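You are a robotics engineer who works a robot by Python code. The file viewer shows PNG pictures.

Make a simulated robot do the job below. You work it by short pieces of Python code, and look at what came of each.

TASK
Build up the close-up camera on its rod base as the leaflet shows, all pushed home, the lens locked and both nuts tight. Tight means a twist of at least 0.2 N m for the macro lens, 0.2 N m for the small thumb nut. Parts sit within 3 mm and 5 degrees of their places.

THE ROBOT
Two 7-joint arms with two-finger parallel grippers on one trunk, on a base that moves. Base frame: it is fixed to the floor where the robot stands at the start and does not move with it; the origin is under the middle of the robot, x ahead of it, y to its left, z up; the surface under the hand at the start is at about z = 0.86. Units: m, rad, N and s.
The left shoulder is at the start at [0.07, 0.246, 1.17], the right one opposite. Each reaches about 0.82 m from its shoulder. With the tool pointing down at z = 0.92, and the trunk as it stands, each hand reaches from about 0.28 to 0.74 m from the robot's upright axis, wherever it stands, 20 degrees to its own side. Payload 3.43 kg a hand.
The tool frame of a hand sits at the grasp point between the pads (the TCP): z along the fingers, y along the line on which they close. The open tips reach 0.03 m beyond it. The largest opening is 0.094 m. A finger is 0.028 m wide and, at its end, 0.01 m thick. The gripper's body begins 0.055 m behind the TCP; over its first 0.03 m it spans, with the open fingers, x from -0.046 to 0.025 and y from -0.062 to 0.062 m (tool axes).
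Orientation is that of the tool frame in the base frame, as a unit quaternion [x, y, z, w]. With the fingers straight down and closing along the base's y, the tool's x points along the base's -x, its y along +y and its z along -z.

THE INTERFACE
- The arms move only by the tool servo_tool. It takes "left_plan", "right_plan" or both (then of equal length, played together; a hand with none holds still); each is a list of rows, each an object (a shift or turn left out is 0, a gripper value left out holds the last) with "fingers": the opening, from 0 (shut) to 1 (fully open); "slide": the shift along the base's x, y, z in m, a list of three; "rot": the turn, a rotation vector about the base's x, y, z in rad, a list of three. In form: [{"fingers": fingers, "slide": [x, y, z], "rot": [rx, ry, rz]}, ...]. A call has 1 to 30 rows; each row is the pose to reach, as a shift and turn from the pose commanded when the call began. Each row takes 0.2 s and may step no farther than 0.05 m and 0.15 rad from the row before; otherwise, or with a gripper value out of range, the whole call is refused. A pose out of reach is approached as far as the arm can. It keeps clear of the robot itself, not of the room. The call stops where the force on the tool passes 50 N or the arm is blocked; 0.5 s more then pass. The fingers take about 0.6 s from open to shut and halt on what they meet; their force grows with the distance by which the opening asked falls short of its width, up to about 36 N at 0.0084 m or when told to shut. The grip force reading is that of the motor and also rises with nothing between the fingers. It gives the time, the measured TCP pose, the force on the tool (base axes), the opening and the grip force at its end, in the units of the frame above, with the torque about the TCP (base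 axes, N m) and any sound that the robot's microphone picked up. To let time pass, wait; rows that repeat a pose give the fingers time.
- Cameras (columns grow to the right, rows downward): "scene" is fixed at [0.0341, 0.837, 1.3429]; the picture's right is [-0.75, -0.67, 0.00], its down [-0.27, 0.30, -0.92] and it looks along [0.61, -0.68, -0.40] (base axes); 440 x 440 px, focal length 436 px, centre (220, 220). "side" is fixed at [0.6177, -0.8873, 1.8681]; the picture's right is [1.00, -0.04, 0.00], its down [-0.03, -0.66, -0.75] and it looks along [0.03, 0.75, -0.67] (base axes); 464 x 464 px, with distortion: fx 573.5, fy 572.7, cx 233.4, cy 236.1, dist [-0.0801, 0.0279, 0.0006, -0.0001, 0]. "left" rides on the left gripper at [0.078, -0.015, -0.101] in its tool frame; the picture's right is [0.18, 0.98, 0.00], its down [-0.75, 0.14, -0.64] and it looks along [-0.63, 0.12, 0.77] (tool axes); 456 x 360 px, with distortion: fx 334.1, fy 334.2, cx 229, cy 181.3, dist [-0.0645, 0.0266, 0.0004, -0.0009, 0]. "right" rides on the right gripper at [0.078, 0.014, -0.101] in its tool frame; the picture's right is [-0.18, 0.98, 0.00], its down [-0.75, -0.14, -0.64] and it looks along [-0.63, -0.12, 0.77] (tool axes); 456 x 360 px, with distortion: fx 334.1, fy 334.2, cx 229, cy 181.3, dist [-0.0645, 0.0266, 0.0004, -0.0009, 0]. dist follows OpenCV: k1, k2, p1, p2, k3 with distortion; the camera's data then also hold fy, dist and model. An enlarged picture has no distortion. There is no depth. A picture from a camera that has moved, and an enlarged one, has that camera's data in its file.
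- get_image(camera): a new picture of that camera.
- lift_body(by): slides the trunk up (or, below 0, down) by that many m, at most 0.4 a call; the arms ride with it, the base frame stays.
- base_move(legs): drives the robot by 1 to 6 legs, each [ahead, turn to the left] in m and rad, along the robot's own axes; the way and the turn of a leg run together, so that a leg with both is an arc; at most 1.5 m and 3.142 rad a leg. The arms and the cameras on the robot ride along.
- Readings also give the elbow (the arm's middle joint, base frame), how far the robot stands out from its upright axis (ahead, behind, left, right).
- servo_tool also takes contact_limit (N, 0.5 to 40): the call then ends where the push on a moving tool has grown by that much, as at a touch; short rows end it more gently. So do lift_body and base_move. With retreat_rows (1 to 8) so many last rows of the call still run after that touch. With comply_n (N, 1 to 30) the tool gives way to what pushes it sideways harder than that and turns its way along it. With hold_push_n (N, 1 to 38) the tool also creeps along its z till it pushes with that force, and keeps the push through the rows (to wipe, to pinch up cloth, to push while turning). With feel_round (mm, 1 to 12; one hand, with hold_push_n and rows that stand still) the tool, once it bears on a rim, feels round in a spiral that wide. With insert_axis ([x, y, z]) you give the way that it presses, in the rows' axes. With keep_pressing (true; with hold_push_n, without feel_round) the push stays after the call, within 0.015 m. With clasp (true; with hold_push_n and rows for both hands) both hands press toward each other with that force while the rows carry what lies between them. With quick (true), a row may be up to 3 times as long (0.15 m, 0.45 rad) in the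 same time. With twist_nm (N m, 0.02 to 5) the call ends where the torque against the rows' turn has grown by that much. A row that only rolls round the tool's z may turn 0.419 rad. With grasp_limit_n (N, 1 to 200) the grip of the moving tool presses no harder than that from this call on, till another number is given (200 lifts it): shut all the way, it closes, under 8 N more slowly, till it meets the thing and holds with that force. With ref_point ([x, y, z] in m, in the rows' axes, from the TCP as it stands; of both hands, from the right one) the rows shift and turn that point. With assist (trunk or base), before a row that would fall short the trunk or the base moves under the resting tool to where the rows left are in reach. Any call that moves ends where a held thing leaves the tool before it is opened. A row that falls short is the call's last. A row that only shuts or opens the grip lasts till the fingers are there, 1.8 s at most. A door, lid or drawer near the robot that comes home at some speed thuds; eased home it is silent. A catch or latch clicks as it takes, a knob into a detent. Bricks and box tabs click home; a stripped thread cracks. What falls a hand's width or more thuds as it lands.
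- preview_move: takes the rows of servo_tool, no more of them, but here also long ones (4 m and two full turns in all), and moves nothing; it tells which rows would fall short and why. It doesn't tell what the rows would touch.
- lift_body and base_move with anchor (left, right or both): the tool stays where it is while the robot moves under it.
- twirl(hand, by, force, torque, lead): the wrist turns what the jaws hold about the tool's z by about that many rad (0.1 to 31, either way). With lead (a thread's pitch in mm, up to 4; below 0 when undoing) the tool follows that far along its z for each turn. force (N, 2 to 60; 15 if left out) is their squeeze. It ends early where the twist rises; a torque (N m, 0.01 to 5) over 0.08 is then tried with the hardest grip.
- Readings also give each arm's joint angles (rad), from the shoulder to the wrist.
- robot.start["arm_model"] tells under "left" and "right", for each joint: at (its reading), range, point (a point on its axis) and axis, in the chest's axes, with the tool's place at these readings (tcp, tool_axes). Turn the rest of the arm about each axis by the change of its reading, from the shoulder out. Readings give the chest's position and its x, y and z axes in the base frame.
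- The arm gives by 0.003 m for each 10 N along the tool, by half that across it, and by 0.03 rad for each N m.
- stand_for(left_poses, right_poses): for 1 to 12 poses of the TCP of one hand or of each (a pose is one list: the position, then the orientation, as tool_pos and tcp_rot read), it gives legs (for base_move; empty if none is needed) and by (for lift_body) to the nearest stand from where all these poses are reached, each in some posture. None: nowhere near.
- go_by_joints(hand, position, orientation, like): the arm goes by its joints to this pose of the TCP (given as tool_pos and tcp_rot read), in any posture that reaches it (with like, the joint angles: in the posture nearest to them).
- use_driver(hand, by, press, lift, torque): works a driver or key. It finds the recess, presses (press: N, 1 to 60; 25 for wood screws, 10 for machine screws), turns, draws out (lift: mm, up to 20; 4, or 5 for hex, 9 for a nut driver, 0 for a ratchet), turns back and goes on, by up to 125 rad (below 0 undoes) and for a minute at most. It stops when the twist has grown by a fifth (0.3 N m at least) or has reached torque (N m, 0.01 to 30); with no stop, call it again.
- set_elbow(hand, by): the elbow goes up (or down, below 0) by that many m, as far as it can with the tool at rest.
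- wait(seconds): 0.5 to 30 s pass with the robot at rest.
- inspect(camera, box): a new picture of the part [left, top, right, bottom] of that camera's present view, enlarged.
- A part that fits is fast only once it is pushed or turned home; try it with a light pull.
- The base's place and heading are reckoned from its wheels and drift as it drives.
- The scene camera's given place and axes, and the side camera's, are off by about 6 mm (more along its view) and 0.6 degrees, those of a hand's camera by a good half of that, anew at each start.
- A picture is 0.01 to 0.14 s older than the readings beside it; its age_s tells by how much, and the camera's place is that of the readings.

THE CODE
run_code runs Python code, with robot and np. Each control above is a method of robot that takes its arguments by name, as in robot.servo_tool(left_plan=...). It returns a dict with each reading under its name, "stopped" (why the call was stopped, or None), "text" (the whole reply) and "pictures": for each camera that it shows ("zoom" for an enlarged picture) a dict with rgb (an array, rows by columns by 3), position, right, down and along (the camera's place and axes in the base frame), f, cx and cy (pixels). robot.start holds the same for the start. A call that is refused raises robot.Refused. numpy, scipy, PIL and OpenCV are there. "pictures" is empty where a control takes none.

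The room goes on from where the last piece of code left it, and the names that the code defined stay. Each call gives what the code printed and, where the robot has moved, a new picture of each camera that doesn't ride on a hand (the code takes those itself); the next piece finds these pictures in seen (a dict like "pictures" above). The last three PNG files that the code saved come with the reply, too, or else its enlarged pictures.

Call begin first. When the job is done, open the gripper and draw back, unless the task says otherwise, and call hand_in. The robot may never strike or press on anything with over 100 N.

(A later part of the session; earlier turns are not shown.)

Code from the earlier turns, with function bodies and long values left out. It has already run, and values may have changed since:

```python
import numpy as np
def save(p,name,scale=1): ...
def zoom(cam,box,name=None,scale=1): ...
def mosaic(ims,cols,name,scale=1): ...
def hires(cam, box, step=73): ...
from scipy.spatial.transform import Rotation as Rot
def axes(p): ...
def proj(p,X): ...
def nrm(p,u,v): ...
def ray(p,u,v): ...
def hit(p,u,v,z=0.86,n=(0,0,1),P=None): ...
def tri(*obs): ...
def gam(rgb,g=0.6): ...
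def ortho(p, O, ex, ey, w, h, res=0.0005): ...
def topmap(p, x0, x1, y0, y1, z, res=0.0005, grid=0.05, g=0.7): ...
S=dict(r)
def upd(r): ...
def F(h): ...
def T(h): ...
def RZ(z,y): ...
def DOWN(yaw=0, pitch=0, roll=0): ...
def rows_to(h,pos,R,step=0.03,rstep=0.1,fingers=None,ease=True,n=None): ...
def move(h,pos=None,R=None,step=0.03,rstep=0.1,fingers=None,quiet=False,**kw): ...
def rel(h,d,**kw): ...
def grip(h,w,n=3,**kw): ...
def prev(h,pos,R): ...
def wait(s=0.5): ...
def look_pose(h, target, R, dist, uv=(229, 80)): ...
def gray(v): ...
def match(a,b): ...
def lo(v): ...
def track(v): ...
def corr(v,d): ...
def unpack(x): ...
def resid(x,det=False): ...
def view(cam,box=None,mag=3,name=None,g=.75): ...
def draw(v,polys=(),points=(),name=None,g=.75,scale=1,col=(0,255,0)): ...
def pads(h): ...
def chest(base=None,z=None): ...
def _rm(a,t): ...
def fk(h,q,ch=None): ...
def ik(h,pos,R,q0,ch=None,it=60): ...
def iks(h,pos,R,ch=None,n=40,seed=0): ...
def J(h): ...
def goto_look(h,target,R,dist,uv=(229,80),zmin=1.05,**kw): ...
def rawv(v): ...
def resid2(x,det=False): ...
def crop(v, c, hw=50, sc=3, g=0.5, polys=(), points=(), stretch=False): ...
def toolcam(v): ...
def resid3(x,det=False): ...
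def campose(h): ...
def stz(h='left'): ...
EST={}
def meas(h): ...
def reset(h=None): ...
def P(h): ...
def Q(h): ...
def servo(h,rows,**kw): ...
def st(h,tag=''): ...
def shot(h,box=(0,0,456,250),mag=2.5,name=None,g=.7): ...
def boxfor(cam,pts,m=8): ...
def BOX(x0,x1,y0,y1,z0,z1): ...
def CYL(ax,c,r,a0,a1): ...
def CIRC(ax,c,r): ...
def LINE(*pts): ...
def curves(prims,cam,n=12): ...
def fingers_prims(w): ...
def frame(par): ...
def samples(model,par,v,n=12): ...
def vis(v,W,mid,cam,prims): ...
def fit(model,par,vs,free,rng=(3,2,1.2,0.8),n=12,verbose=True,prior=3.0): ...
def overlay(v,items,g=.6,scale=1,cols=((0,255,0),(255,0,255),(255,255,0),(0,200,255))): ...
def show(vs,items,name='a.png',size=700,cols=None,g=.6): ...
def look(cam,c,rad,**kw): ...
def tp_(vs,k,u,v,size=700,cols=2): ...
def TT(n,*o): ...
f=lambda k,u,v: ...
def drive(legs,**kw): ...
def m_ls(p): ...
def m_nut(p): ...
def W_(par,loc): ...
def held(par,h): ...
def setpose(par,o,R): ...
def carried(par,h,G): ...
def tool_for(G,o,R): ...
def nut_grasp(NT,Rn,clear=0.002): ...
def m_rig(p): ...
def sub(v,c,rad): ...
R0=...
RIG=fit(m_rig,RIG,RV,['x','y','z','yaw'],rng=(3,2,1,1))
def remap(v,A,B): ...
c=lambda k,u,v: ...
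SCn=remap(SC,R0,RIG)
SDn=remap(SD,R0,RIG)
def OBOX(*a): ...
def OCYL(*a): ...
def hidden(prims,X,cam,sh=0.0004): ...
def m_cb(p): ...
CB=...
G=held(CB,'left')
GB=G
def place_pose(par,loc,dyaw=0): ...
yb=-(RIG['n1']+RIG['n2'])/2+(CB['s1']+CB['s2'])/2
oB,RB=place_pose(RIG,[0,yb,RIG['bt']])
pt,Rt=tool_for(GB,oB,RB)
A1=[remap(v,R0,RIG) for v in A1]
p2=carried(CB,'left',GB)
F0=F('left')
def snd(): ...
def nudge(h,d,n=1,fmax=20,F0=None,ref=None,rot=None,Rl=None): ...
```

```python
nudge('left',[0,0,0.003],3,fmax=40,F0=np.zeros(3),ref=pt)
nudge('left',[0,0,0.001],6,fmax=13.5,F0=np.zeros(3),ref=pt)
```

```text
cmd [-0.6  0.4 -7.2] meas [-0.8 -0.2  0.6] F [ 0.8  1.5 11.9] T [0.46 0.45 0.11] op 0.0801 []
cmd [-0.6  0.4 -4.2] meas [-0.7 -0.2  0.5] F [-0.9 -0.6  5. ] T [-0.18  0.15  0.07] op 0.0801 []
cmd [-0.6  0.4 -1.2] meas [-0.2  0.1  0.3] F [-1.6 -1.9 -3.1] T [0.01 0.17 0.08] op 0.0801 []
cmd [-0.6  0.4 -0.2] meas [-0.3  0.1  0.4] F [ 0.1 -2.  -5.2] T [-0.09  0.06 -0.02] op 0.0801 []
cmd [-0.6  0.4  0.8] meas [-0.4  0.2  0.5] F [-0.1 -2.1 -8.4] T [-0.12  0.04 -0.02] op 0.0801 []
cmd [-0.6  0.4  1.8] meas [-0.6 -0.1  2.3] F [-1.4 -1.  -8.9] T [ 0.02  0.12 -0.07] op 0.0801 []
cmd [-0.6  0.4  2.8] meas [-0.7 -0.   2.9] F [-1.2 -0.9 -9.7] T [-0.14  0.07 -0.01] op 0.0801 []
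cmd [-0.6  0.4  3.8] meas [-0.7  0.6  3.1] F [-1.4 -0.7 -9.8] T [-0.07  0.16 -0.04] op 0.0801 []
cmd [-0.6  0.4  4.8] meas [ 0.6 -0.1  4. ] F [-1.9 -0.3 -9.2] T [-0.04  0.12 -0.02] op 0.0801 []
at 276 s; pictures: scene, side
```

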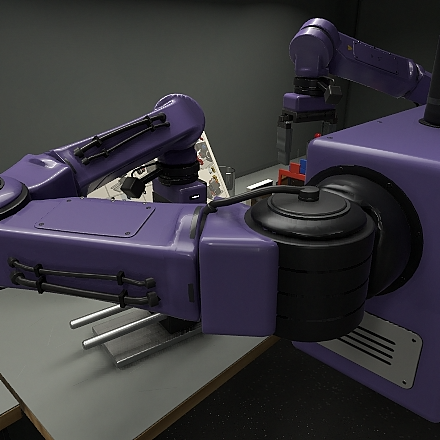

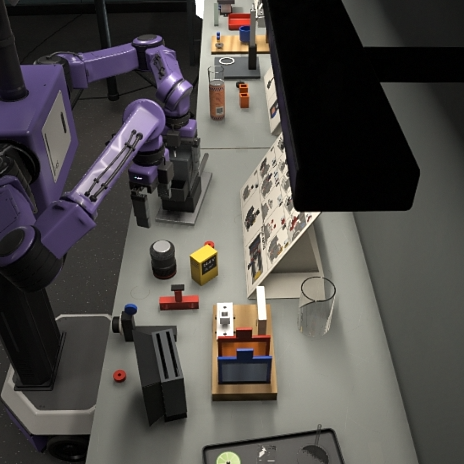

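```python
nudge('left',[0,0,-0.002],5,fmax=22,F0=F0,ref=pt)
nudge('left',[0,0,0.003],1,fmax=40,F0=np.zeros(3),ref=pt)
grip('left',0.094,3); reset('left')
rel('left',[0,0,0.10],step=.02)
Rv=DOWN(-102,25); c=W_(RIG,[0,0,30])
print(look_pose('left',c,Rv,0.30,(229,60)))
goto_look('left',c,Rv,0.30,uv=(229,60),zmin=1.03); st('left')
v1=look('left',c,0.07,name='a.png',px=1000,g=.5)
```

```text
cmd [-0.6  0.4  2.8] meas [-0.1  0.1  2.7] F [-1.8  0.5 -0.1] T [-0.04  0.17 -0.06] op 0.0801 []
cmd [-0.6  0.4  0.8] meas [ 0.2 -0.1  1.6] F [-2.3  0.3 -0.2] T [-0.02  0.16 -0.03] op 0.0801 []
cmd [-0.6  0.4 -1.2] meas [-0.5 -0.4  0.6] F [-1.  -0.7  3.7] T [-0.16  0.4  -0.1 ] op 0.0801 []
cmd [-0.6  0.4 -3.2] meas [-0.5 -0.5  0.5] F [-0.6  1.  10.5] T [-0.19  0.32 -0.08] op 0.0801 []
cmd [-0.6  0.4 -5.2] meas [-0.1 -0.3  0.9] F [ 0.1  0.6 16. ] T [ 0.22  0.07 -0.01] op 0.0801 []
cmd [-0.6  0.4 -2.2] meas [-0.6  0.4  0.5] F [ 0.5 -0.6  1. ] T [ 0.29  0.2  -0.02] op 0.0801 []
grip left p [0.5318 0.3997 1.0173] z [ 0.001 -0.001 -1.   ] y [ 0.98  -0.2    0.001] F [-0.1  -0.13 -1.02] T [0.02 0.01 0.01] op 0.0942 g 0.2 elb [0.44 0.72 1.18] stop None
move e=1.3mm 0.00deg left p [0.5325 0.3997 1.1182] z [ 0.001 -0.002 -1.   ] y [ 0.979 -0.203  0.001] F [0.5 0.2 0.8] T [-0.01  0.   -0.03] op 0.0942 g 0.0 elb [0.44 0.72 1.24] stop None
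[0.5586 0.546  1.0939]
 left p [0.5583 0.5463 1.093 ] z [-0.086 -0.415 -0.906] y [ 0.979 -0.206  0.002] F [ 0.03  0.14 -0.36] T [0.02 0.01 0.04] op 0.0942 g 0.1 elb [0.32 0.83 1.17] stop None
at 287 s; pictures: scene, side, a.png
```

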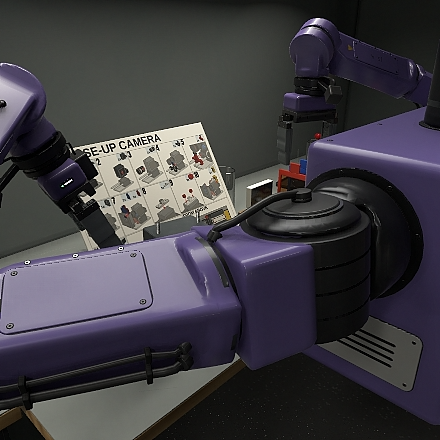

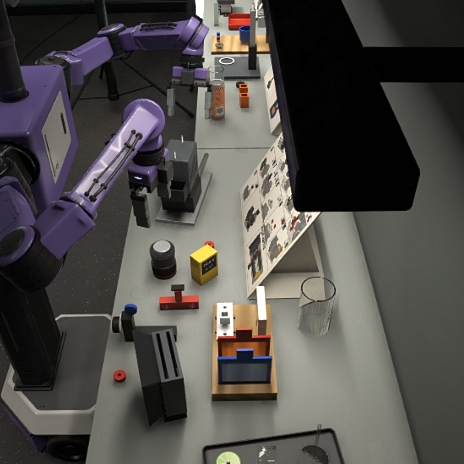

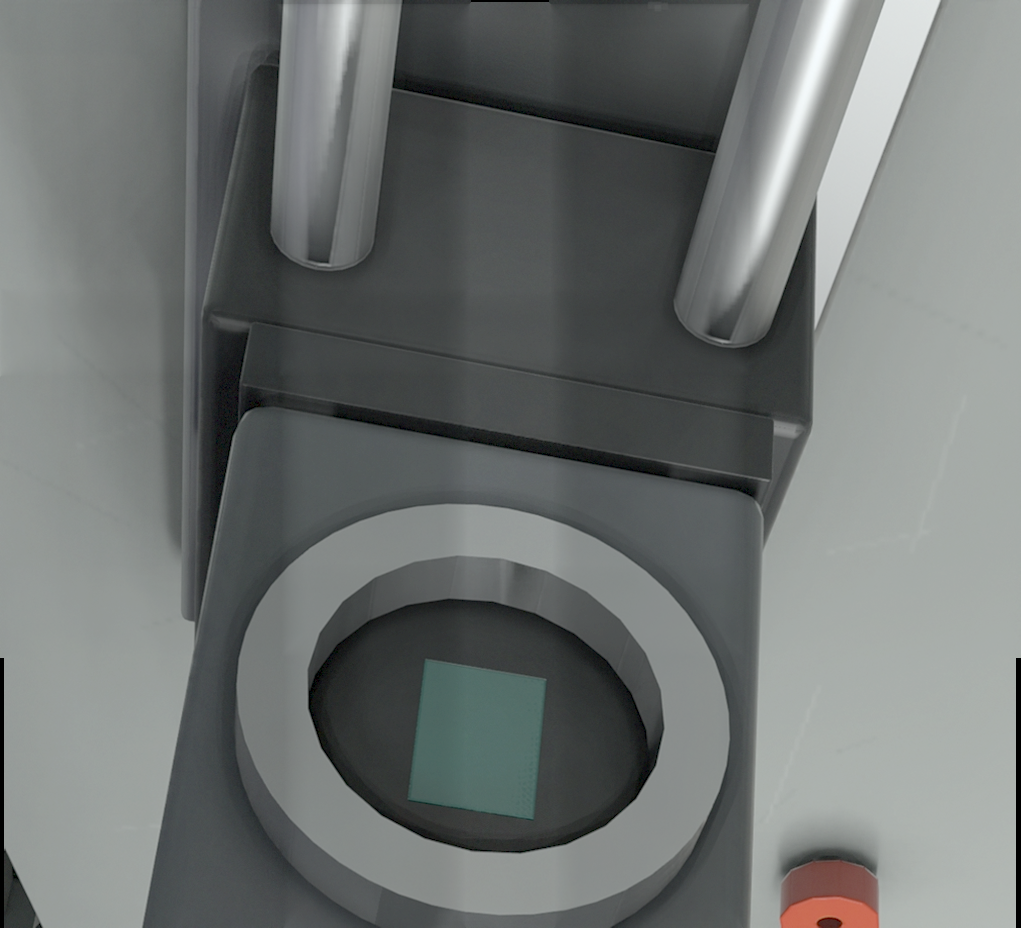

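```python
sv=remap(view('side',[180,20,290,150],5,'b.png'),R0,RIG)
print(sv['rgb'].shape)
Rv=DOWN(-102,58); pv=W_(RIG,[0,130,80]); print(pv)
prev('left',pv,Rv)
```

```text
(663, 556, 3)
[0.5692 0.5774 0.9896]
every row is in reach
at 287 s; pictures: scene, side, b.png
```

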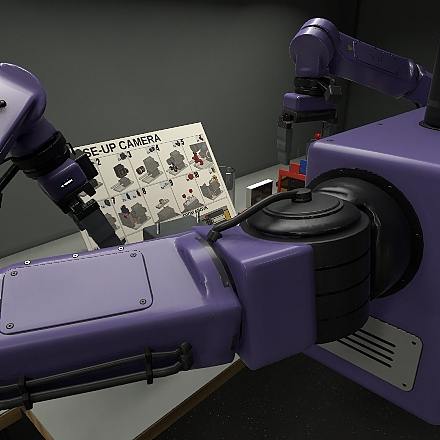

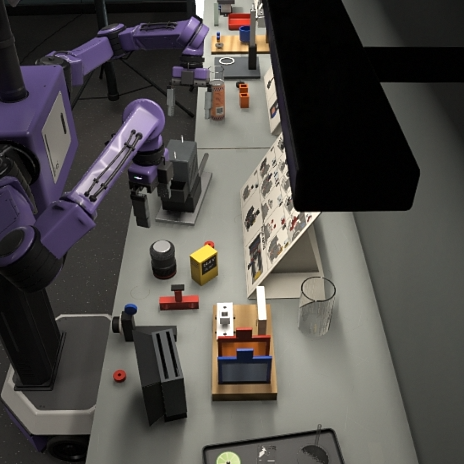

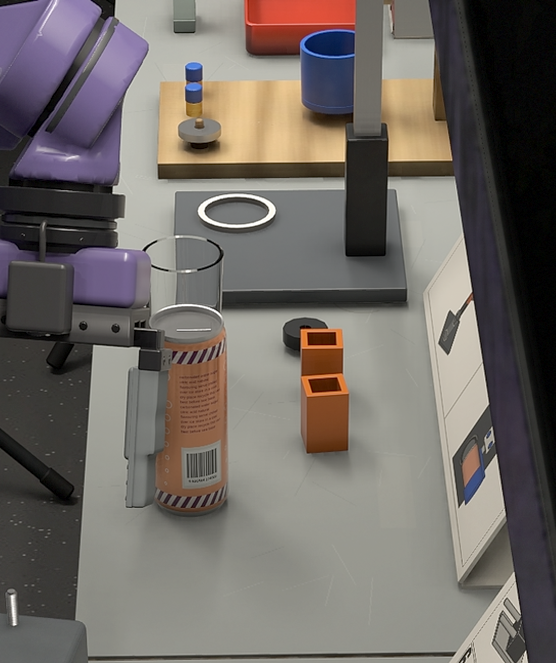

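```python
cb=hit(sv,192,494); print('can bottom',cb,'top',hit(sv,187,322,n=(0,1,0),P=cb),'leaflet2',hit(sv,460,586),'orange',hit(sv,325,450),'edge',hit(sv,76,655))
move('left',pv,Rv,step=.02,rstep=.08); wait()
v2=look('left',W_(RIG,[0,0,40]),0.08,name='a.png',px=1000,g=.45)
print(J('left'))
```

```text
can bottom [0.6329 0.8934 0.86  ] top [0.6327 0.8934 0.9885] leaflet2 [0.8095 0.7673 0.86  ] orange [0.7274 0.9517 0.86  ] edge [0.5579 0.6926 0.86  ]
move e=0.2mm 0.16deg left p [0.5692 0.5775 0.9898] z [-0.178 -0.828 -0.531] y [ 0.978 -0.21  -0.001] F [0.7 0.1 0.2] T [-0.01 -0.01  0.02] op 0.0942 g 0.1 elb [0.29 0.84 1.13] stop None
[ 1.051  1.297  1.941  1.719 -0.227 -1.607 -1.08 ]
at 290 s; pictures: scene, side, a.png
```

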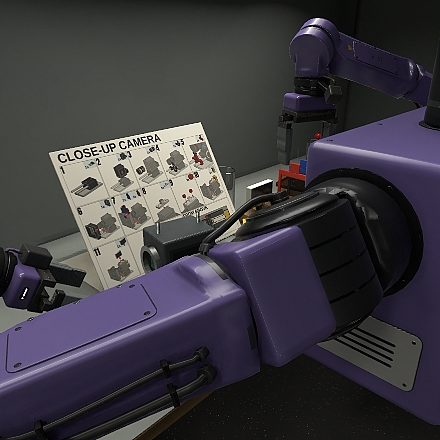

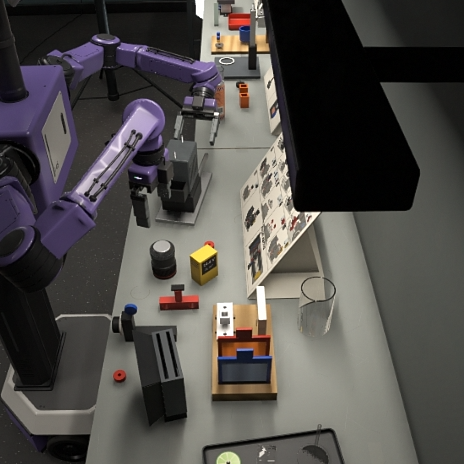

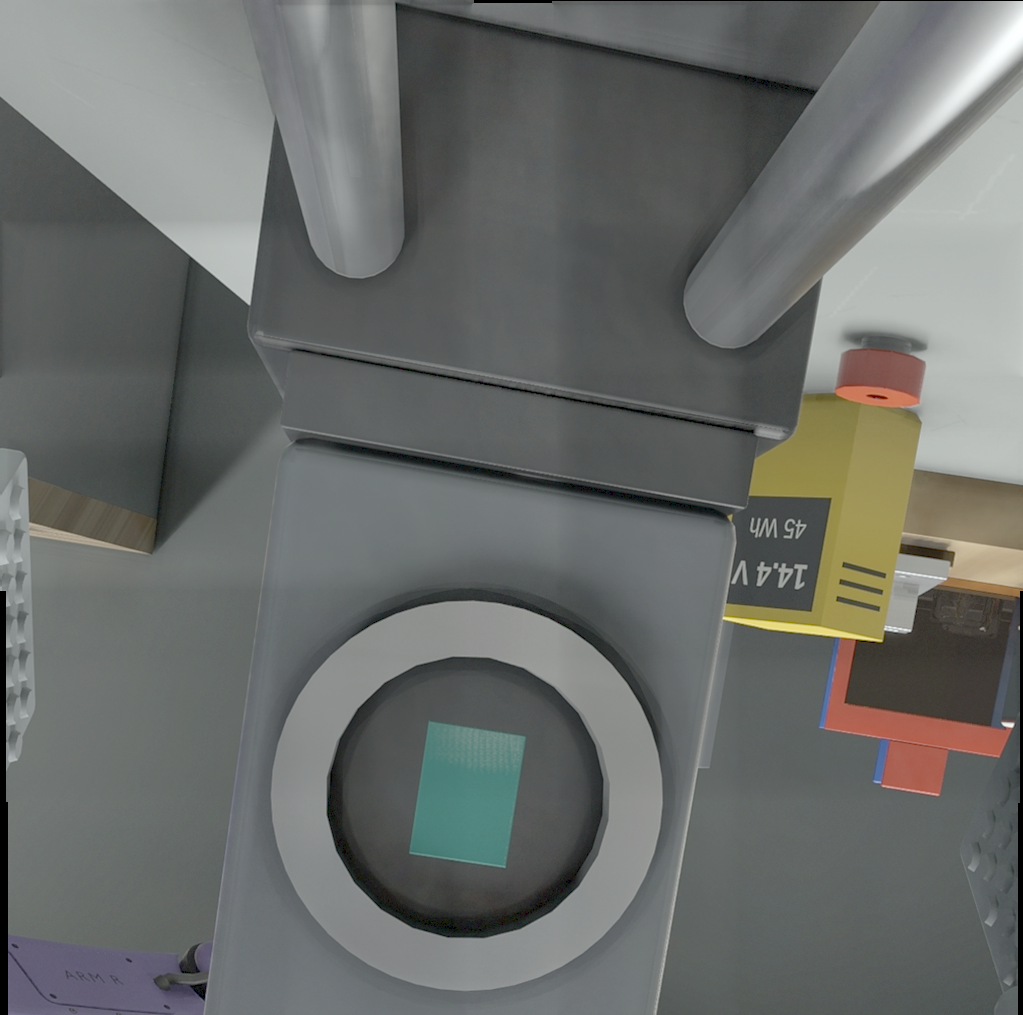

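```python
CBm=setpose(CB,*place_pose(RIG,[0,yb,20])); CBm['rx']=CBm['ry']=0
for v in (v1,v2): v['occ']=[(m_cb,CBm)]
R2=fit(m_rig,RIG,[v1,v2],['x','y','z','yaw'],rng=(2,1.5,1))
for v in (v1,v2): v['occ']=[]
CBm=fit(m_cb,CBm,[v1,v2],['x','y','z','yaw'],rng=(2,1.5,1))
def relp(A,B):
    (oa,Ra),(ob,Rb)=frame(A),frame(B); return (Ra.inv().apply(ob-oa)*1e3).round(2),np.degrees((Ra.inv()*Rb).as_rotvec()).round(2)
print(relp(R2,CBm))
move('left',W_(RIG,[0,130,220]),DOWN(-102,45))
LNc=[0.50,0.125,0.91]
goto_look('right',LNc,DOWN(-30,10),0.32,uv=(229,90)); st('right'); LV=[look('right',LNc,0.075)]
goto_look('right',LNc,DOWN(-110,10),0.32,uv=(229,90)); st('right'); LV.append(look('right',LNc,0.075))
LV+=[sub(SCn,LNc,0.075),sub(SDn,LNc,0.075)]
show(LV,[],'a.png',700,g=.45)
```

```text
{'x': 541.84, 'y': 450.21, 'z': 911.02, 'yaw': -11.68} [(121, 0.28), (121, 0.23)]
{'x': 542.53, 'y': 450.94, 'z': 930.61, 'yaw': -11.98} [(156, 0.12), (145, 0.15)]
(array([ 0.52,  0.85, 19.59]), array([ 0. ,  0. , -0.3]))
move e=0.3mm 0.12deg left p [0.569  0.5771 1.1298] z [-0.145 -0.691 -0.708] y [ 0.978 -0.207  0.001] F [-1.1 -1.2  0.4] T [0.02 0.   0.  ] op 0.0942 g 0.1 elb [0.31 0.84 1.17] stop None
 right p [0.4315 0.1777 1.087 ] z [ 0.149 -0.086 -0.985] y [ 0.501  0.866 -0.   ] F [ 0.33 -0.19 -0.06] T [ 0.02 -0.02 -0.05] op 0.0937 g 0.1 elb [ 0.39 -0.13  1.2 ] stop None
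 right p [0.5399 0.2012 1.0876] z [-0.059 -0.161 -0.985] y [ 0.94  -0.341 -0.001] F [ 0.04 -0.19 -0.05] T [ 0.   -0.01  0.01] op 0.0937 g 0.0 elb [ 0.43 -0.08  1.21] stop None
at 298 s; pictures: scene, side, a.png
```

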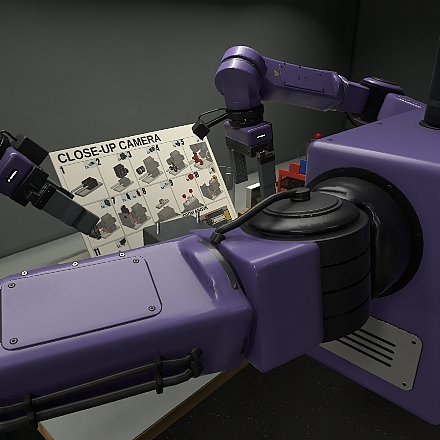

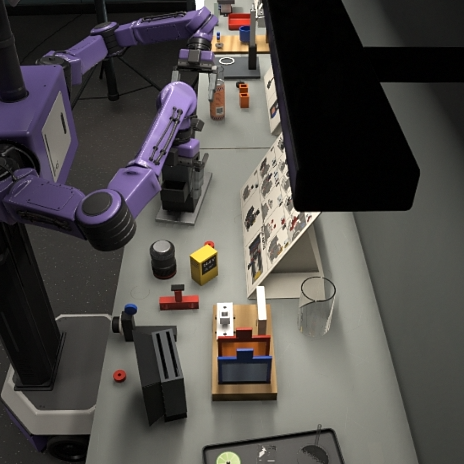

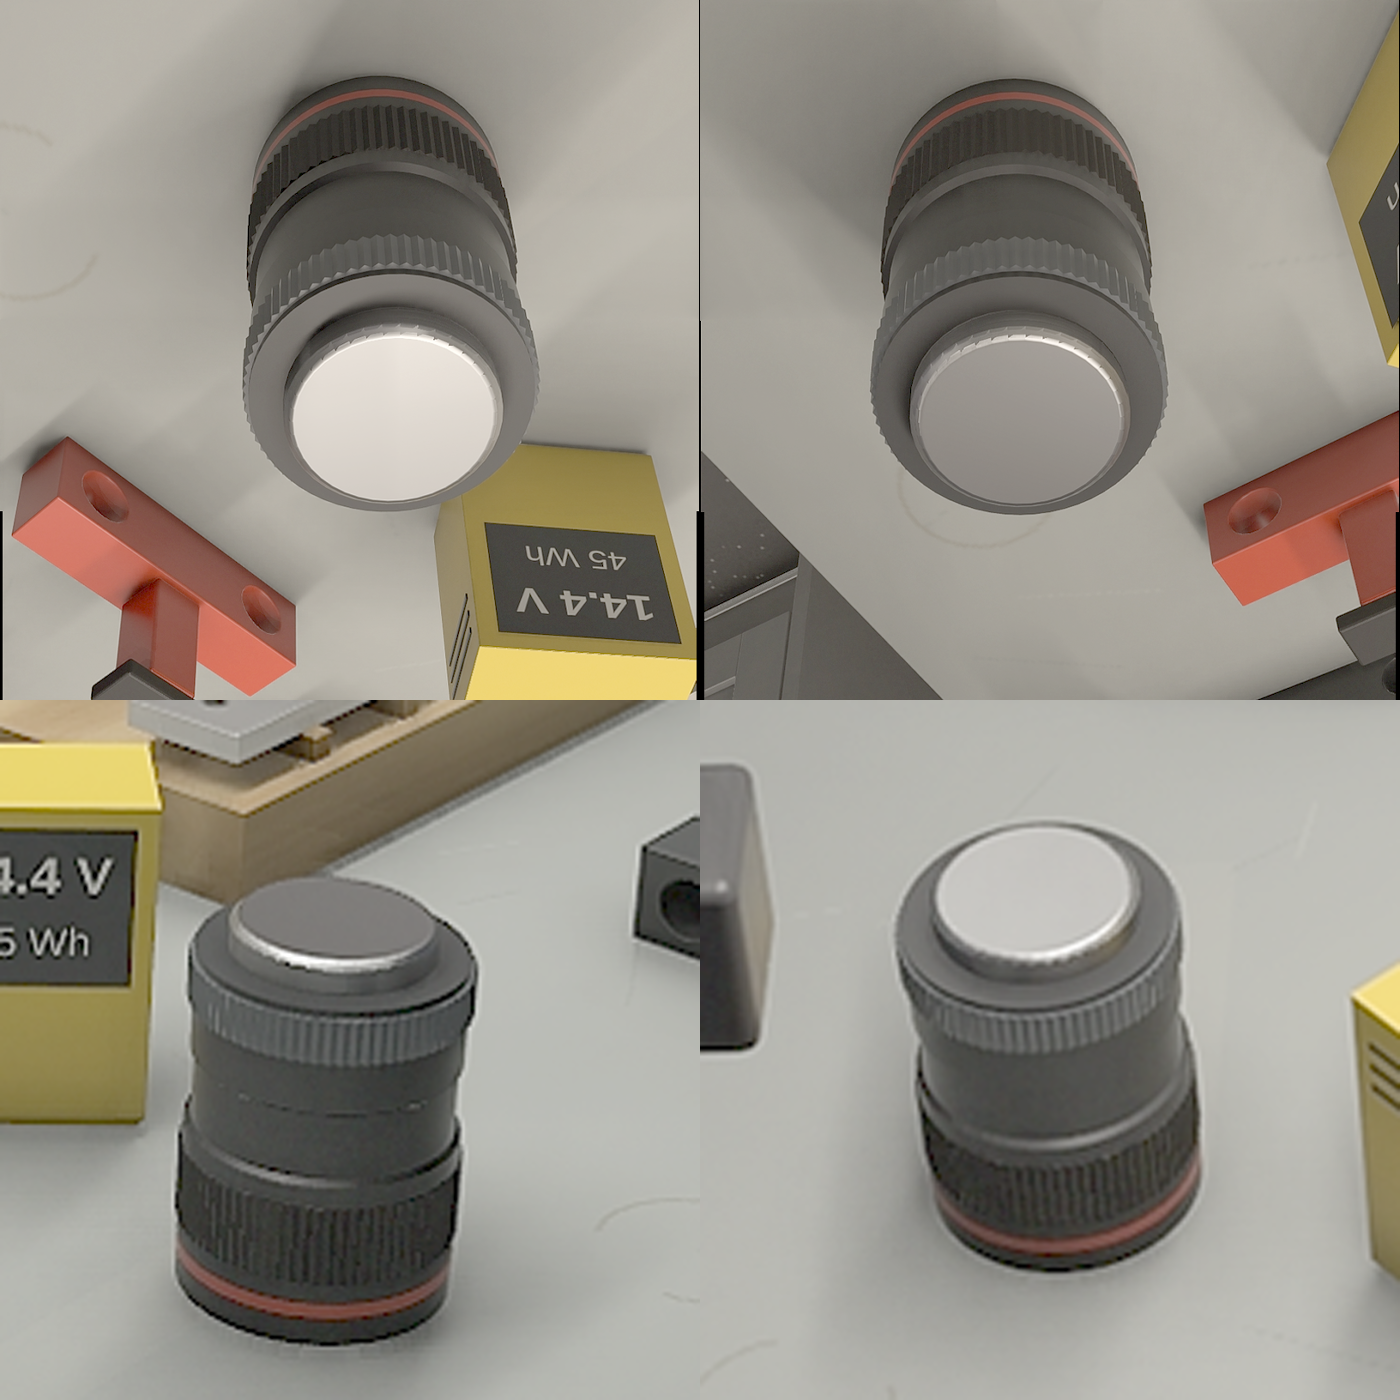

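```python
def m_ln(p): return [CYL(2,[0,0,0],p['r1'],0,p['h1']),OCYL(2,[0,0,0],p['r2'],p['h1'],p['h2']),CYL(2,[0,0,0],p['r3'],p['h2'],p['h3']),CYL(2,[0,0,0],p['r4'],p['h3'],p['h4']-1.5),CIRC(2,[0,0,p['h4']],p['r5'])]
l=lambda k,u,v: tp_(LV,k,u,v)
t=TT('top',l(0,395,418),l(1,1020,422),l(2,332,920),l(3,1036,888))
LN=dict(x=t[0]*1e3,y=t[1]*1e3,z=860,yaw=0,r1=30,h1=40,r2=28,h2=72,r3=30,h3=t[2]*1e3-868,r4=21.5,h4=t[2]*1e3-860,r5=20)
LN=fit(m_ln,LN,LV[:3],['x','y','r1','h1','h2','r3','h3','r4','h4','r5'],rng=(3,2,1.5,1,.7))
LN=fit(m_ln,LN,LV[:2],['x','y','z'],rng=(1,.7))
show(LV,[(m_ln,LN)],'a.png',600,g=.45)
```

```text
top [498.8 136.8 945.9] [1.05, 0.5, 0.8, 0.67]
{'x': 498.39, 'y': 135.65, 'r1': 29.69, 'h1': 39.56, 'h2': 66.58, 'r3': 29.65, 'h3': 78.74, 'r4': 21.72, 'h4': 85.87, 'r5': 20.29} [(250, 0.15), (252, 0.18), (239, 0.22)]
{'x': 498.31, 'y': 135.57, 'z': 859.95} [(250, 0.18), (252, 0.16)]
at 298 s; pictures: a.png
```

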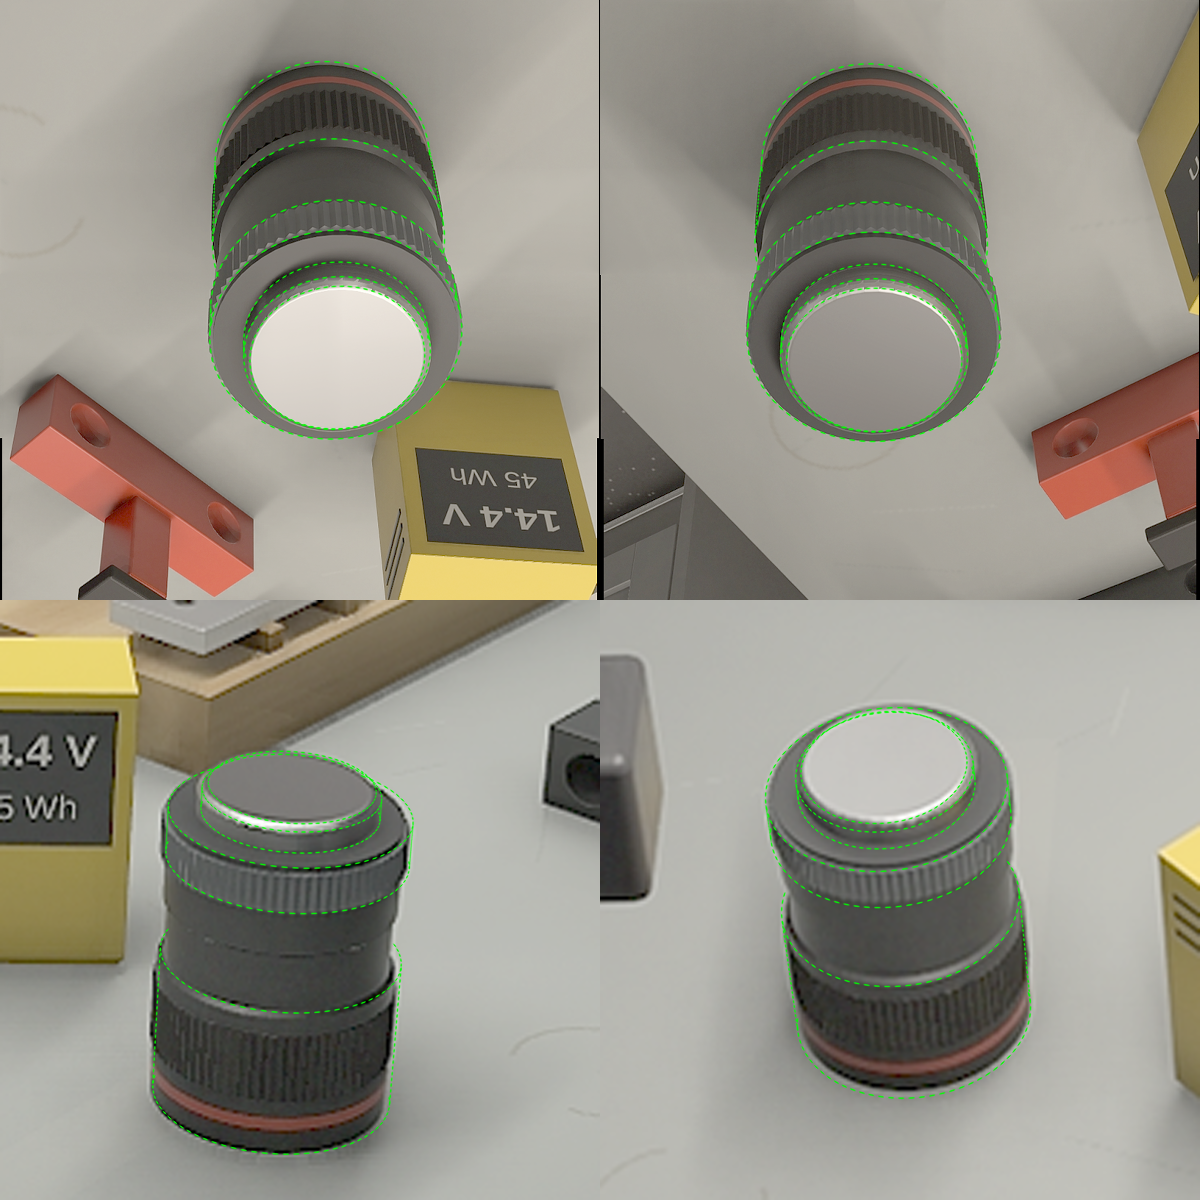

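```python
def prevpath(h,wps):
    rows=[{'slide':list(map(float,np.array(p)-P(h))),'rot':list(map(float,(R*Q(h).inv()).as_rotvec()))} for p,R in wps]
    r=robot.preview_move(**{h+'_plan':rows}); print(h,r['text']); return r
Rg=DOWN(-15,0); pg=W_(LN,[0,0,62])
HO=np.array([0.50,0.35,1.19])   # lens front face centre at handover; lens +z (plug) toward -y
RRh=RZ([0,1,0],[0,0,1]); print(RRh.as_matrix().round(2))
RLh=RZ([0,-1,0],[-1,0,0]); print(RLh.as_matrix().round(2))
prevpath('right',[(pg+[0,0,.12],Rg),(pg,Rg),(pg+[0,0,.2],Rg),(HO+[0,-0.062,0],RRh)])
for nm,R in (('cam up',RLh),('cam down',RZ([0,-1,0],[1,0,0])),('cam to robot',RZ([0,-1,0],[0,0,-1])),('cam away',RZ([0,-1,0],[0,0,1]))):
    print(nm,R.apply([1,0,0]).round(1)); prevpath('left',[(HO+[0,0.1,0],R),(HO+[0,-0.015,0],R)])
    RI=Rot.from_euler('z',CBm['yaw'],degrees=True)*R
    print('  ho',[(round(m,2),q.round(1).tolist()) for m,q,e in iks('left',HO+[0,-0.015,0],R,n=25)[:2]])
    print('  in',[(round(m,2),q.round(1).tolist(),e.round(2).tolist()) for m,q,e in iks('left',W_(CBm,[0,80,65]),RI,n=25)[:4]])
print(J('left'))
```

```text
[[-1.  0.  0.]
 [ 0.  0.  1.]
 [ 0.  1.  0.]]
[[ 0. -1.  0.]
 [ 0.  0. -1.]
 [ 1.  0.  0.]]
right every row is in reach
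cam up [0. 0. 1.]
left left hand would fall short: row 1, 2 (row 1: joint 1, 7 at its end (1 is at the shoulder); short by 0.044 m and 0.855 rad; another posture of the arm reaches the last pose; with assist the robot looks for a place from which the rows are in reach)
  ho [(np.float64(0.22), [2.6, 0.8, 0.6, 2.3, -2.3, 0.8, -2.6]), (np.float64(0.22), [2.5, 0.9, 0.6, 2.3, -2.3, 0.8, -2.5])]
  in [(np.float64(0.87), [1.1, 1.2, 1.6, 1.6, 0.4, -1.6, 1.7], [0.31, 0.83, 1.12]), (np.float64(0.87), [1.1, 1.2, 1.6, 1.6, 0.4, -1.6, 1.7], [0.31, 0.83, 1.12]), (np.float64(0.87), [1.4, 1.2, 1.2, 1.6, 0.5, -1.6, 1.6], [0.32, 0.83, 1.15]), (np.float64(0.87), [2.1, 0.8, 0.3, 1.6, 1.1, -1.8, 1.2], [0.38, 0.77, 1.25])]
cam down [ 0.  0. -1.]
left every row is in reach
  ho [(np.float64(0.22), [2.6, 0.8, 0.5, 2.3, -2.3, 0.8, 0.5]), (np.float64(0.22), [2.5, 0.9, 0.7, 2.3, -2.4, 0.7, 0.6])]
  in [(np.float64(0.87), [1.9, 1.1, 0.6, 1.6, 0.8, -1.6, -1.8], [0.35, 0.81, 1.2]), (np.float64(0.87), [2.0, 1.0, 0.5, 1.6, 0.9, -1.7, -1.8], [0.36, 0.8, 1.22]), (np.float64(0.87), [1.9, 1.0, 0.6, 1.6, 0.8, -1.6, -1.8], [0.36, 0.81, 1.21]), (np.float64(0.87), [2.0, 1.0, 0.5, 1.6, 0.9, -1.7, -1.8], [0.36, 0.8, 1.22])]
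cam to robot [-1.  0.  0.]
left every row is in reach
  ho [(np.float64(0.22), [2.5, 0.9, 0.7, 2.3, -2.4, 0.7, 2.2]), (np.float64(0.22), [1.0, 1.1, 2.2, 2.3, -0.5, -0.6, 0.7])]
  in [(np.float64(0.87), [1.1, 1.2, 1.7, 1.6, 0.3, -1.6, 0.1], [0.31, 0.83, 1.11]), (np.float64(0.87), [1.3, 1.2, 1.4, 1.6, 0.4, -1.6, 0.0], [0.31, 0.83, 1.13]), (np.float64(0.87), [2.0, 1.0, 0.4, 1.6, 0.9, -1.7, -0.3], [0.37, 0.8, 1.22]), (np.float64(0.87), [2.0, 1.0, 0.5, 1.6, 0.9, -1.7, -0.3], [0.37, 0.8, 1.22])]
cam away [1. 0. 0.]
left every row is in reach
  ho [(np.float64(0.22), [1.3, 1.1, 1.9, 2.3, 2.6, 0.5, 0.2]), (np.float64(0.22), [2.5, 0.9, 0.7, 2.3, 1.1, -0.7, 2.6])]
  in [(np.float64(0.34), [1.0, 1.2, 1.8, 1.6, 2.5, 1.6, -0.8], [0.3, 0.83, 1.11]), (np.float64(0.27), [2.1, 0.7, 0.1, 1.6, 1.3, -1.9, 2.7], [0.4, 0.75, 1.27]), (np.float64(0.26), [2.1, 0.7, 0.1, 1.6, 1.3, -1.8, 2.7], [0.4, 0.75, 1.26]), (np.float64(0.24), [2.1, 0.8, 0.2, 1.6, 1.2, -1.8, 2.8], [0.39, 0.76, 1.26])]
[ 1.41   1.278  2.002  1.785 -0.201 -1.908 -0.552]
at 298 s; pictures: scene, side
```

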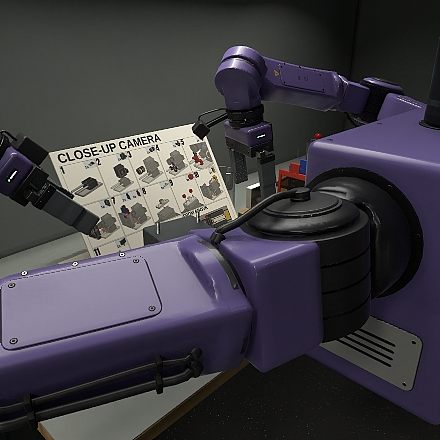

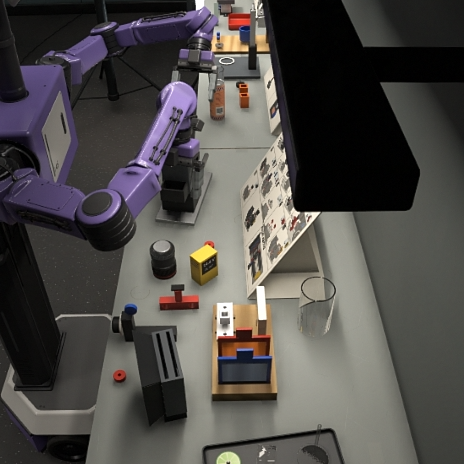

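```python
move('right',pg+[0,0,.12],Rg,fingers=0.084/0.094)
move('right',pg+[0,0,.065],Rg,step=.02)
v=look('right',W_(LN,[0,0,60]),0.06); p2=fit(m_ln,LN,[v],['x','y'])
LN['x']=(LN['x']+p2['x'])/2; LN['y']=(LN['y']+p2['y'])/2; pg=W_(LN,[0,0,62])
move('right',pg,Rg,step=.01,contact_limit=5); wait(); F0r=F('right')
grip('right',0,4,grasp_limit_n=200)
G=held(LN,'right')
rel('right',[0,0,0.02],step=.007); wait(); print('load',F('right')-F0r)
rel('right',[0,0,0.19],step=.03)
p2=carried(LN,'right',G); v=look('right',W_(p2,[0,0,45]),0.06); p2=fit(m_ln,p2,[v],['x','y','z','rx','ry'],prior=1); show([v],[(m_ln,p2)],'a.png',600,1); print(held(p2,'right')[0],G[0])
```

```text
move e=0.2mm 0.15deg right p [0.4981 0.1356 1.042 ] z [ 0.002  0.001 -1.   ] y [0.26  0.966 0.002] F [ 0.9  0.6 -0.6] T [ 0.03  0.02 -0.04] op 0.084 g 0.1 elb [ 0.35 -0.17  1.19] stop None
move e=0.9mm 0.21deg right p [0.4981 0.1351 0.9877] z [ 0.002  0.    -1.   ] y [0.261 0.965 0.001] F [-0.2  0.8 -0.7] T [0.02 0.03 0.02] op 0.084 g 0.1 elb [ 0.35 -0.17  1.18] stop None
{'x': 498.01, 'y': 136.0} [(239, 0.15)]
move e=0.4mm 0.12deg right p [0.4983 0.1359 0.9216] z [ 0.001  0.    -1.   ] y [0.257 0.966 0.001] F [0.7 0.5 0.1] T [ 0.   -0.01 -0.02] op 0.084 g 0.1 elb [ 0.35 -0.16  1.15] stop None
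grip right p [0.4983 0.1359 0.9216] z [ 0.001  0.    -1.   ] y [0.257 0.966 0.001] F [-0.01 -0.25  0.64] T [ 0.05  0.01 -0.03] op 0.0592 g 35.6 elb [ 0.35 -0.16  1.15] stop None
move e=0.4mm 0.00deg right p [0.4981 0.1356 0.9414] z [ 0.002  0.001 -1.   ] y [0.256 0.967 0.001] F [ 0.9 -0.1 -3.4] T [ 0.02  0.01 -0.02] op 0.0592 g 36.3 elb [ 0.35 -0.17  1.16] stop None
load [-0.37 -0.02 -4.15]
move e=0.7mm 0.00deg right p [0.4986 0.1359 1.1319] z [ 0.002  0.002 -1.   ] y [0.255 0.967 0.002] F [-0.4  0.  -3.5] T [-0.01  0.    0.03] op 0.0592 g 36.1 elb [ 0.35 -0.15  1.23] stop None
{'x': 498.91, 'y': 135.52, 'z': 1070.9, 'rx': -0.32, 'ry': -0.42} [(177, 0.1)]
[-0.0003 -0.0004  0.061 ] [ 0.0002 -0.0001  0.0617]
at 312 s; pictures: scene, side, a.png
```

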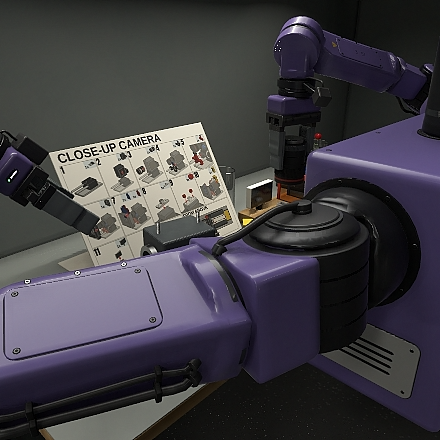

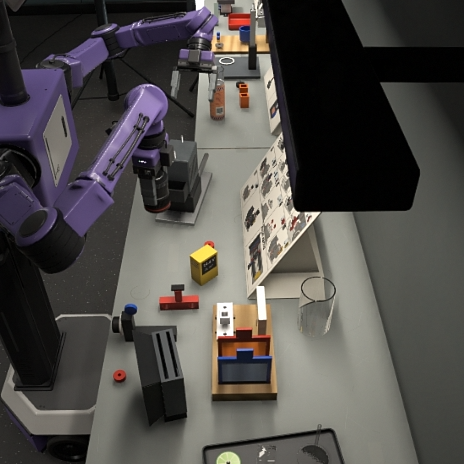

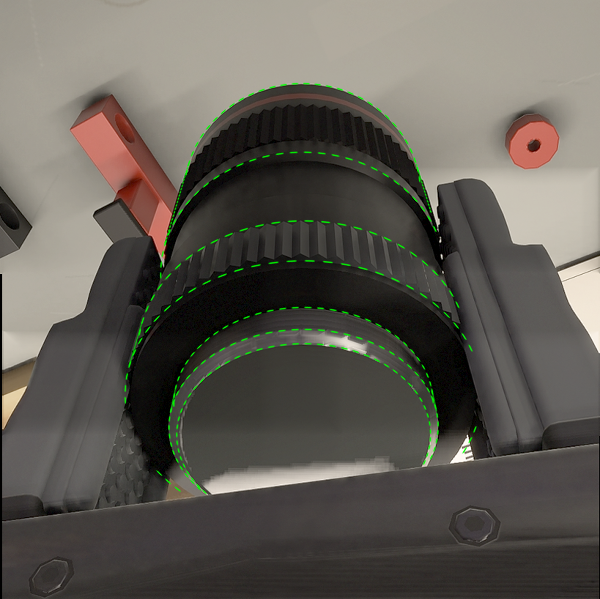

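```python
GL=(np.array([0,0,0.0614]),G[1])
HO=np.array([0.53,0.35,1.22]); RLh=RZ([0,-1,0],[1,0,0])
move('left',HO+[0.02,0.16,0],RLh,fingers=0.084/0.094)
move('right',[0.52,0.18,1.2],None)
move('right',HO+[0,-0.0614,0],RRh,step=.02,rstep=.08)
move('left',HO+[0,0.09,0],RLh); wait()
print(J('left'),J('right'))
p2=carried(LN,'right',GL); va=look('left',W_(p2,[0,0,30]),0.07); vb=look('right',W_(p2,[0,0,30]),0.07)
p3=fit(m_ln,p2,[va],['x','y','z'],prior=2); p4=fit(m_ln,p2,[vb],['x','y','z'],prior=2); print(p2['x'],p2['y'],p2['z'])
show([va,vb],[(m_ln,p2)],'a.png',700)
```

```text
move e=0.7mm 0.18deg left p [0.5506 0.5098 1.2196] z [ 0.002 -1.    -0.002] y [ 1.     0.002 -0.   ] F [ 0.2 -1.1 -0.1] T [-0.02 -0.02 -0.03] op 0.0841 g 0.0 elb [0.26 0.85 1.16] stop None
move e=0.2mm 0.00deg right p [0.5199 0.1799 1.1998] z [-0.  0. -1.] y [0.255 0.967 0.   ] F [ 0.3 -0.2 -3.9] T [-0.03  0.01  0.01] op 0.0592 g 35.7 elb [ 0.39 -0.11  1.28] stop None
move e=0.1mm 0.17deg right p [0.5301 0.2886 1.2201] z [-0.     1.    -0.002] y [0.003 0.002 1.   ] F [-0.6  0.3 -4.3] T [-0.05 -0.01  0.03] op 0.0592 g 36.0 elb [ 0.35 -0.16  1.09] stop None
move e=0.4mm 0.25deg left p [0.53   0.4402 1.2203] z [ 0.002 -1.     0.004] y [1.    0.002 0.001] F [-0.4  0.2  0.2] T [ 0.   -0.01  0.03] op 0.0841 g 0.0 elb [0.28 0.85 1.15] stop None
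[ 1.323  1.354  2.009  2.159  0.119 -0.911 -1.063] [ 1.038  0.986  2.334  2.168  2.26   0.757 -2.613]
{'x': 529.42, 'y': 347.09, 'z': 1220.11} [(105, 0.09)]
{'x': 529.52, 'y': 349.48, 'z': 1219.95} [(177, 0.11)]
530.0410924124 349.9570672481607 1220.0004280370013
at 324 s; pictures: scene, side, a.png
```

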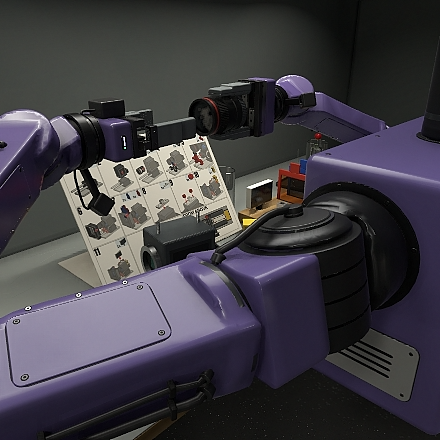

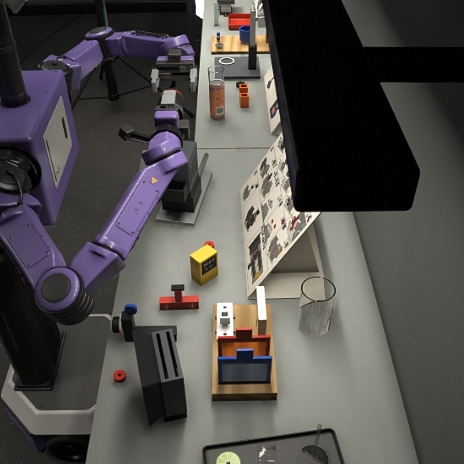

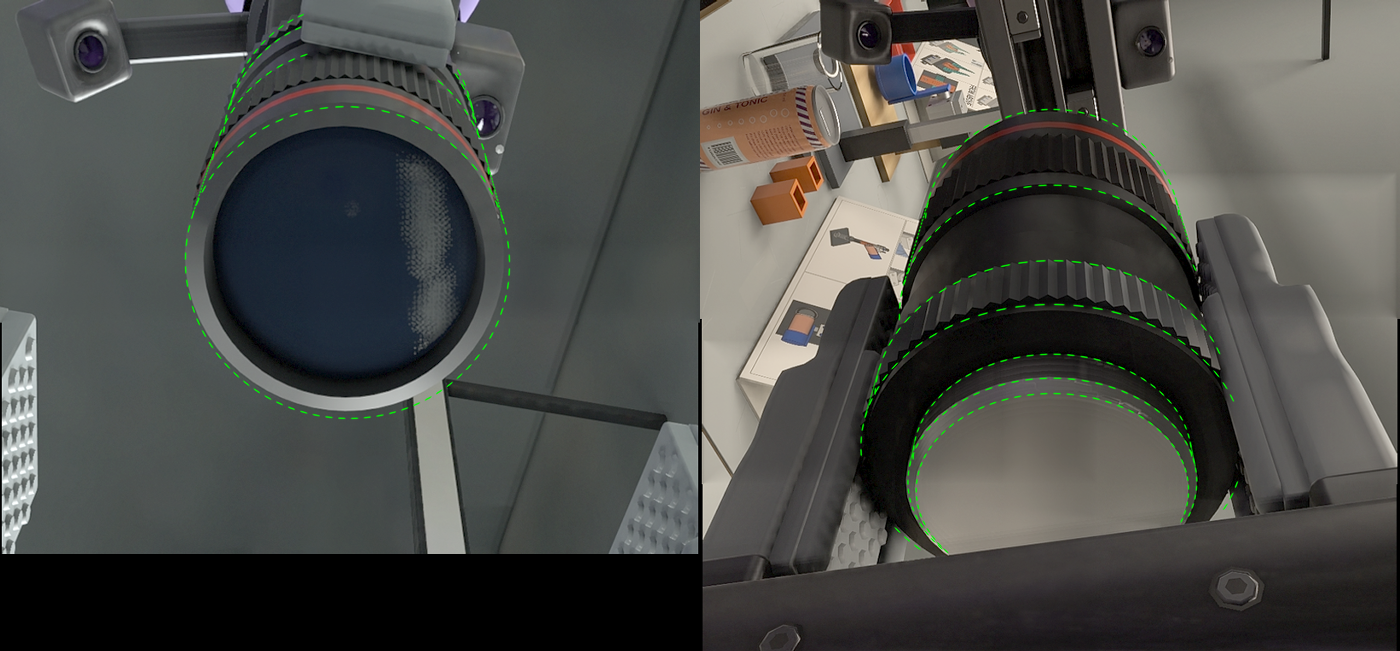

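```python
move('left',HO+[-0.0005,-0.015,0],RLh,step=.01,contact_limit=5); wait(); F0=F('left')
grip('left',0,4,grasp_limit_n=200); st('right')
p2=setpose(LN,HO+[-0.0005,-0.0005,0],frame(p2)[1]); GLn=held(p2,'left'); print(GLn[0])
grip('right',0.084,3); st('left')
rel('right',[0,-0.11,0],step=.02)
move('right',[0.48,0.08,1.16],DOWN(-20,10))
p2=carried(LN,'left',GLn); va=look('left',W_(p2,[0,0,45]),0.06); vs_=remap(look('scene',W_(p2,[0,0,45]),0.07),R0,RIG);  vd=remap(look('side',W_(p2,[0,0,45]),0.07),R0,RIG)
p3=fit(m_ln,p2,[va],['x','y','z','yaw','rx','ry'],prior=1); print({k:round(p2[k],2) for k in('x','y','z','yaw','rx','ry')})
show([va,vs_,vd],[(m_ln,p2)],'a.png',560)
```

```text
move e=0.5mm 0.26deg left p [0.5297 0.3348 1.2197] z [-0.003 -1.     0.001] y [ 1.    -0.003  0.003] F [0.6 0.5 0.4] T [0.   0.01 0.01] op 0.0841 g 0.0 elb [0.36 0.81 1.15] stop None
grip left p [0.5297 0.3348 1.2197] z [-0.003 -1.     0.001] y [ 1.    -0.003  0.003] F [-0.09 -0.09  0.12] T [-0.06  0.02 -0.04] op 0.0593 g 36.2 elb [0.36 0.81 1.15] stop None
 right p [0.5301 0.2886 1.2201] z [-0.     1.    -0.002] y [0.003 0.002 1.   ] F [ 0.19  0.36 -3.11] T [0.   0.01 0.02] op 0.0592 g 36.3 elb [ 0.35 -0.15  1.09] stop None
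[-0.0003 -0.0003 -0.0147]
grip right p [0.5301 0.2886 1.2201] z [-0.     1.    -0.002] y [0.003 0.002 1.   ] F [-0.08 -0.03 -1.02] T [ 0.03  0.04 -0.02] op 0.0844 g 0.0 elb [ 0.35 -0.15  1.09] stop None
 left p [0.5297 0.3348 1.2197] z [-0.003 -1.     0.001] y [ 1.    -0.003  0.003] F [-0.01 -0.06 -0.09] T [ 0.08 -0.02 -0.04] op 0.0593 g 36.8 elb [0.36 0.8  1.15] stop None
move e=0.5mm 0.00deg right p [0.5299 0.179  1.2202] z [-0.001  1.    -0.003] y [0.004 0.003 1.   ] F [-0.3  0.1 -1. ] T [ 0.04  0.   -0.04] op 0.0844 g 0.1 elb [ 0.27 -0.2   1.12] stop None
move e=0.9mm 0.19deg right p [0.4804 0.0793 1.1596] z [ 0.162 -0.057 -0.985] y [0.343 0.939 0.002] F [-0.2 -0.9 -0.7] T [ 0.01  0.02 -0.04] op 0.0844 g 0.1 elb [ 0.31 -0.19  1.22] stop None
{'x': 529.97, 'y': 346.45, 'z': 1220.4, 'yaw': 14.68, 'rx': 86.34, 'ry': -22.81} [(100, 0.09)]
{'x': np.float64(529.5), 'y': np.float64(349.5), 'z': np.float64(1220.0), 'yaw': np.float64(14.82), 'rx': np.float64(86.93), 'ry': np.float64(-22.82)}
at 337 s; pictures: scene, side, a.png
```

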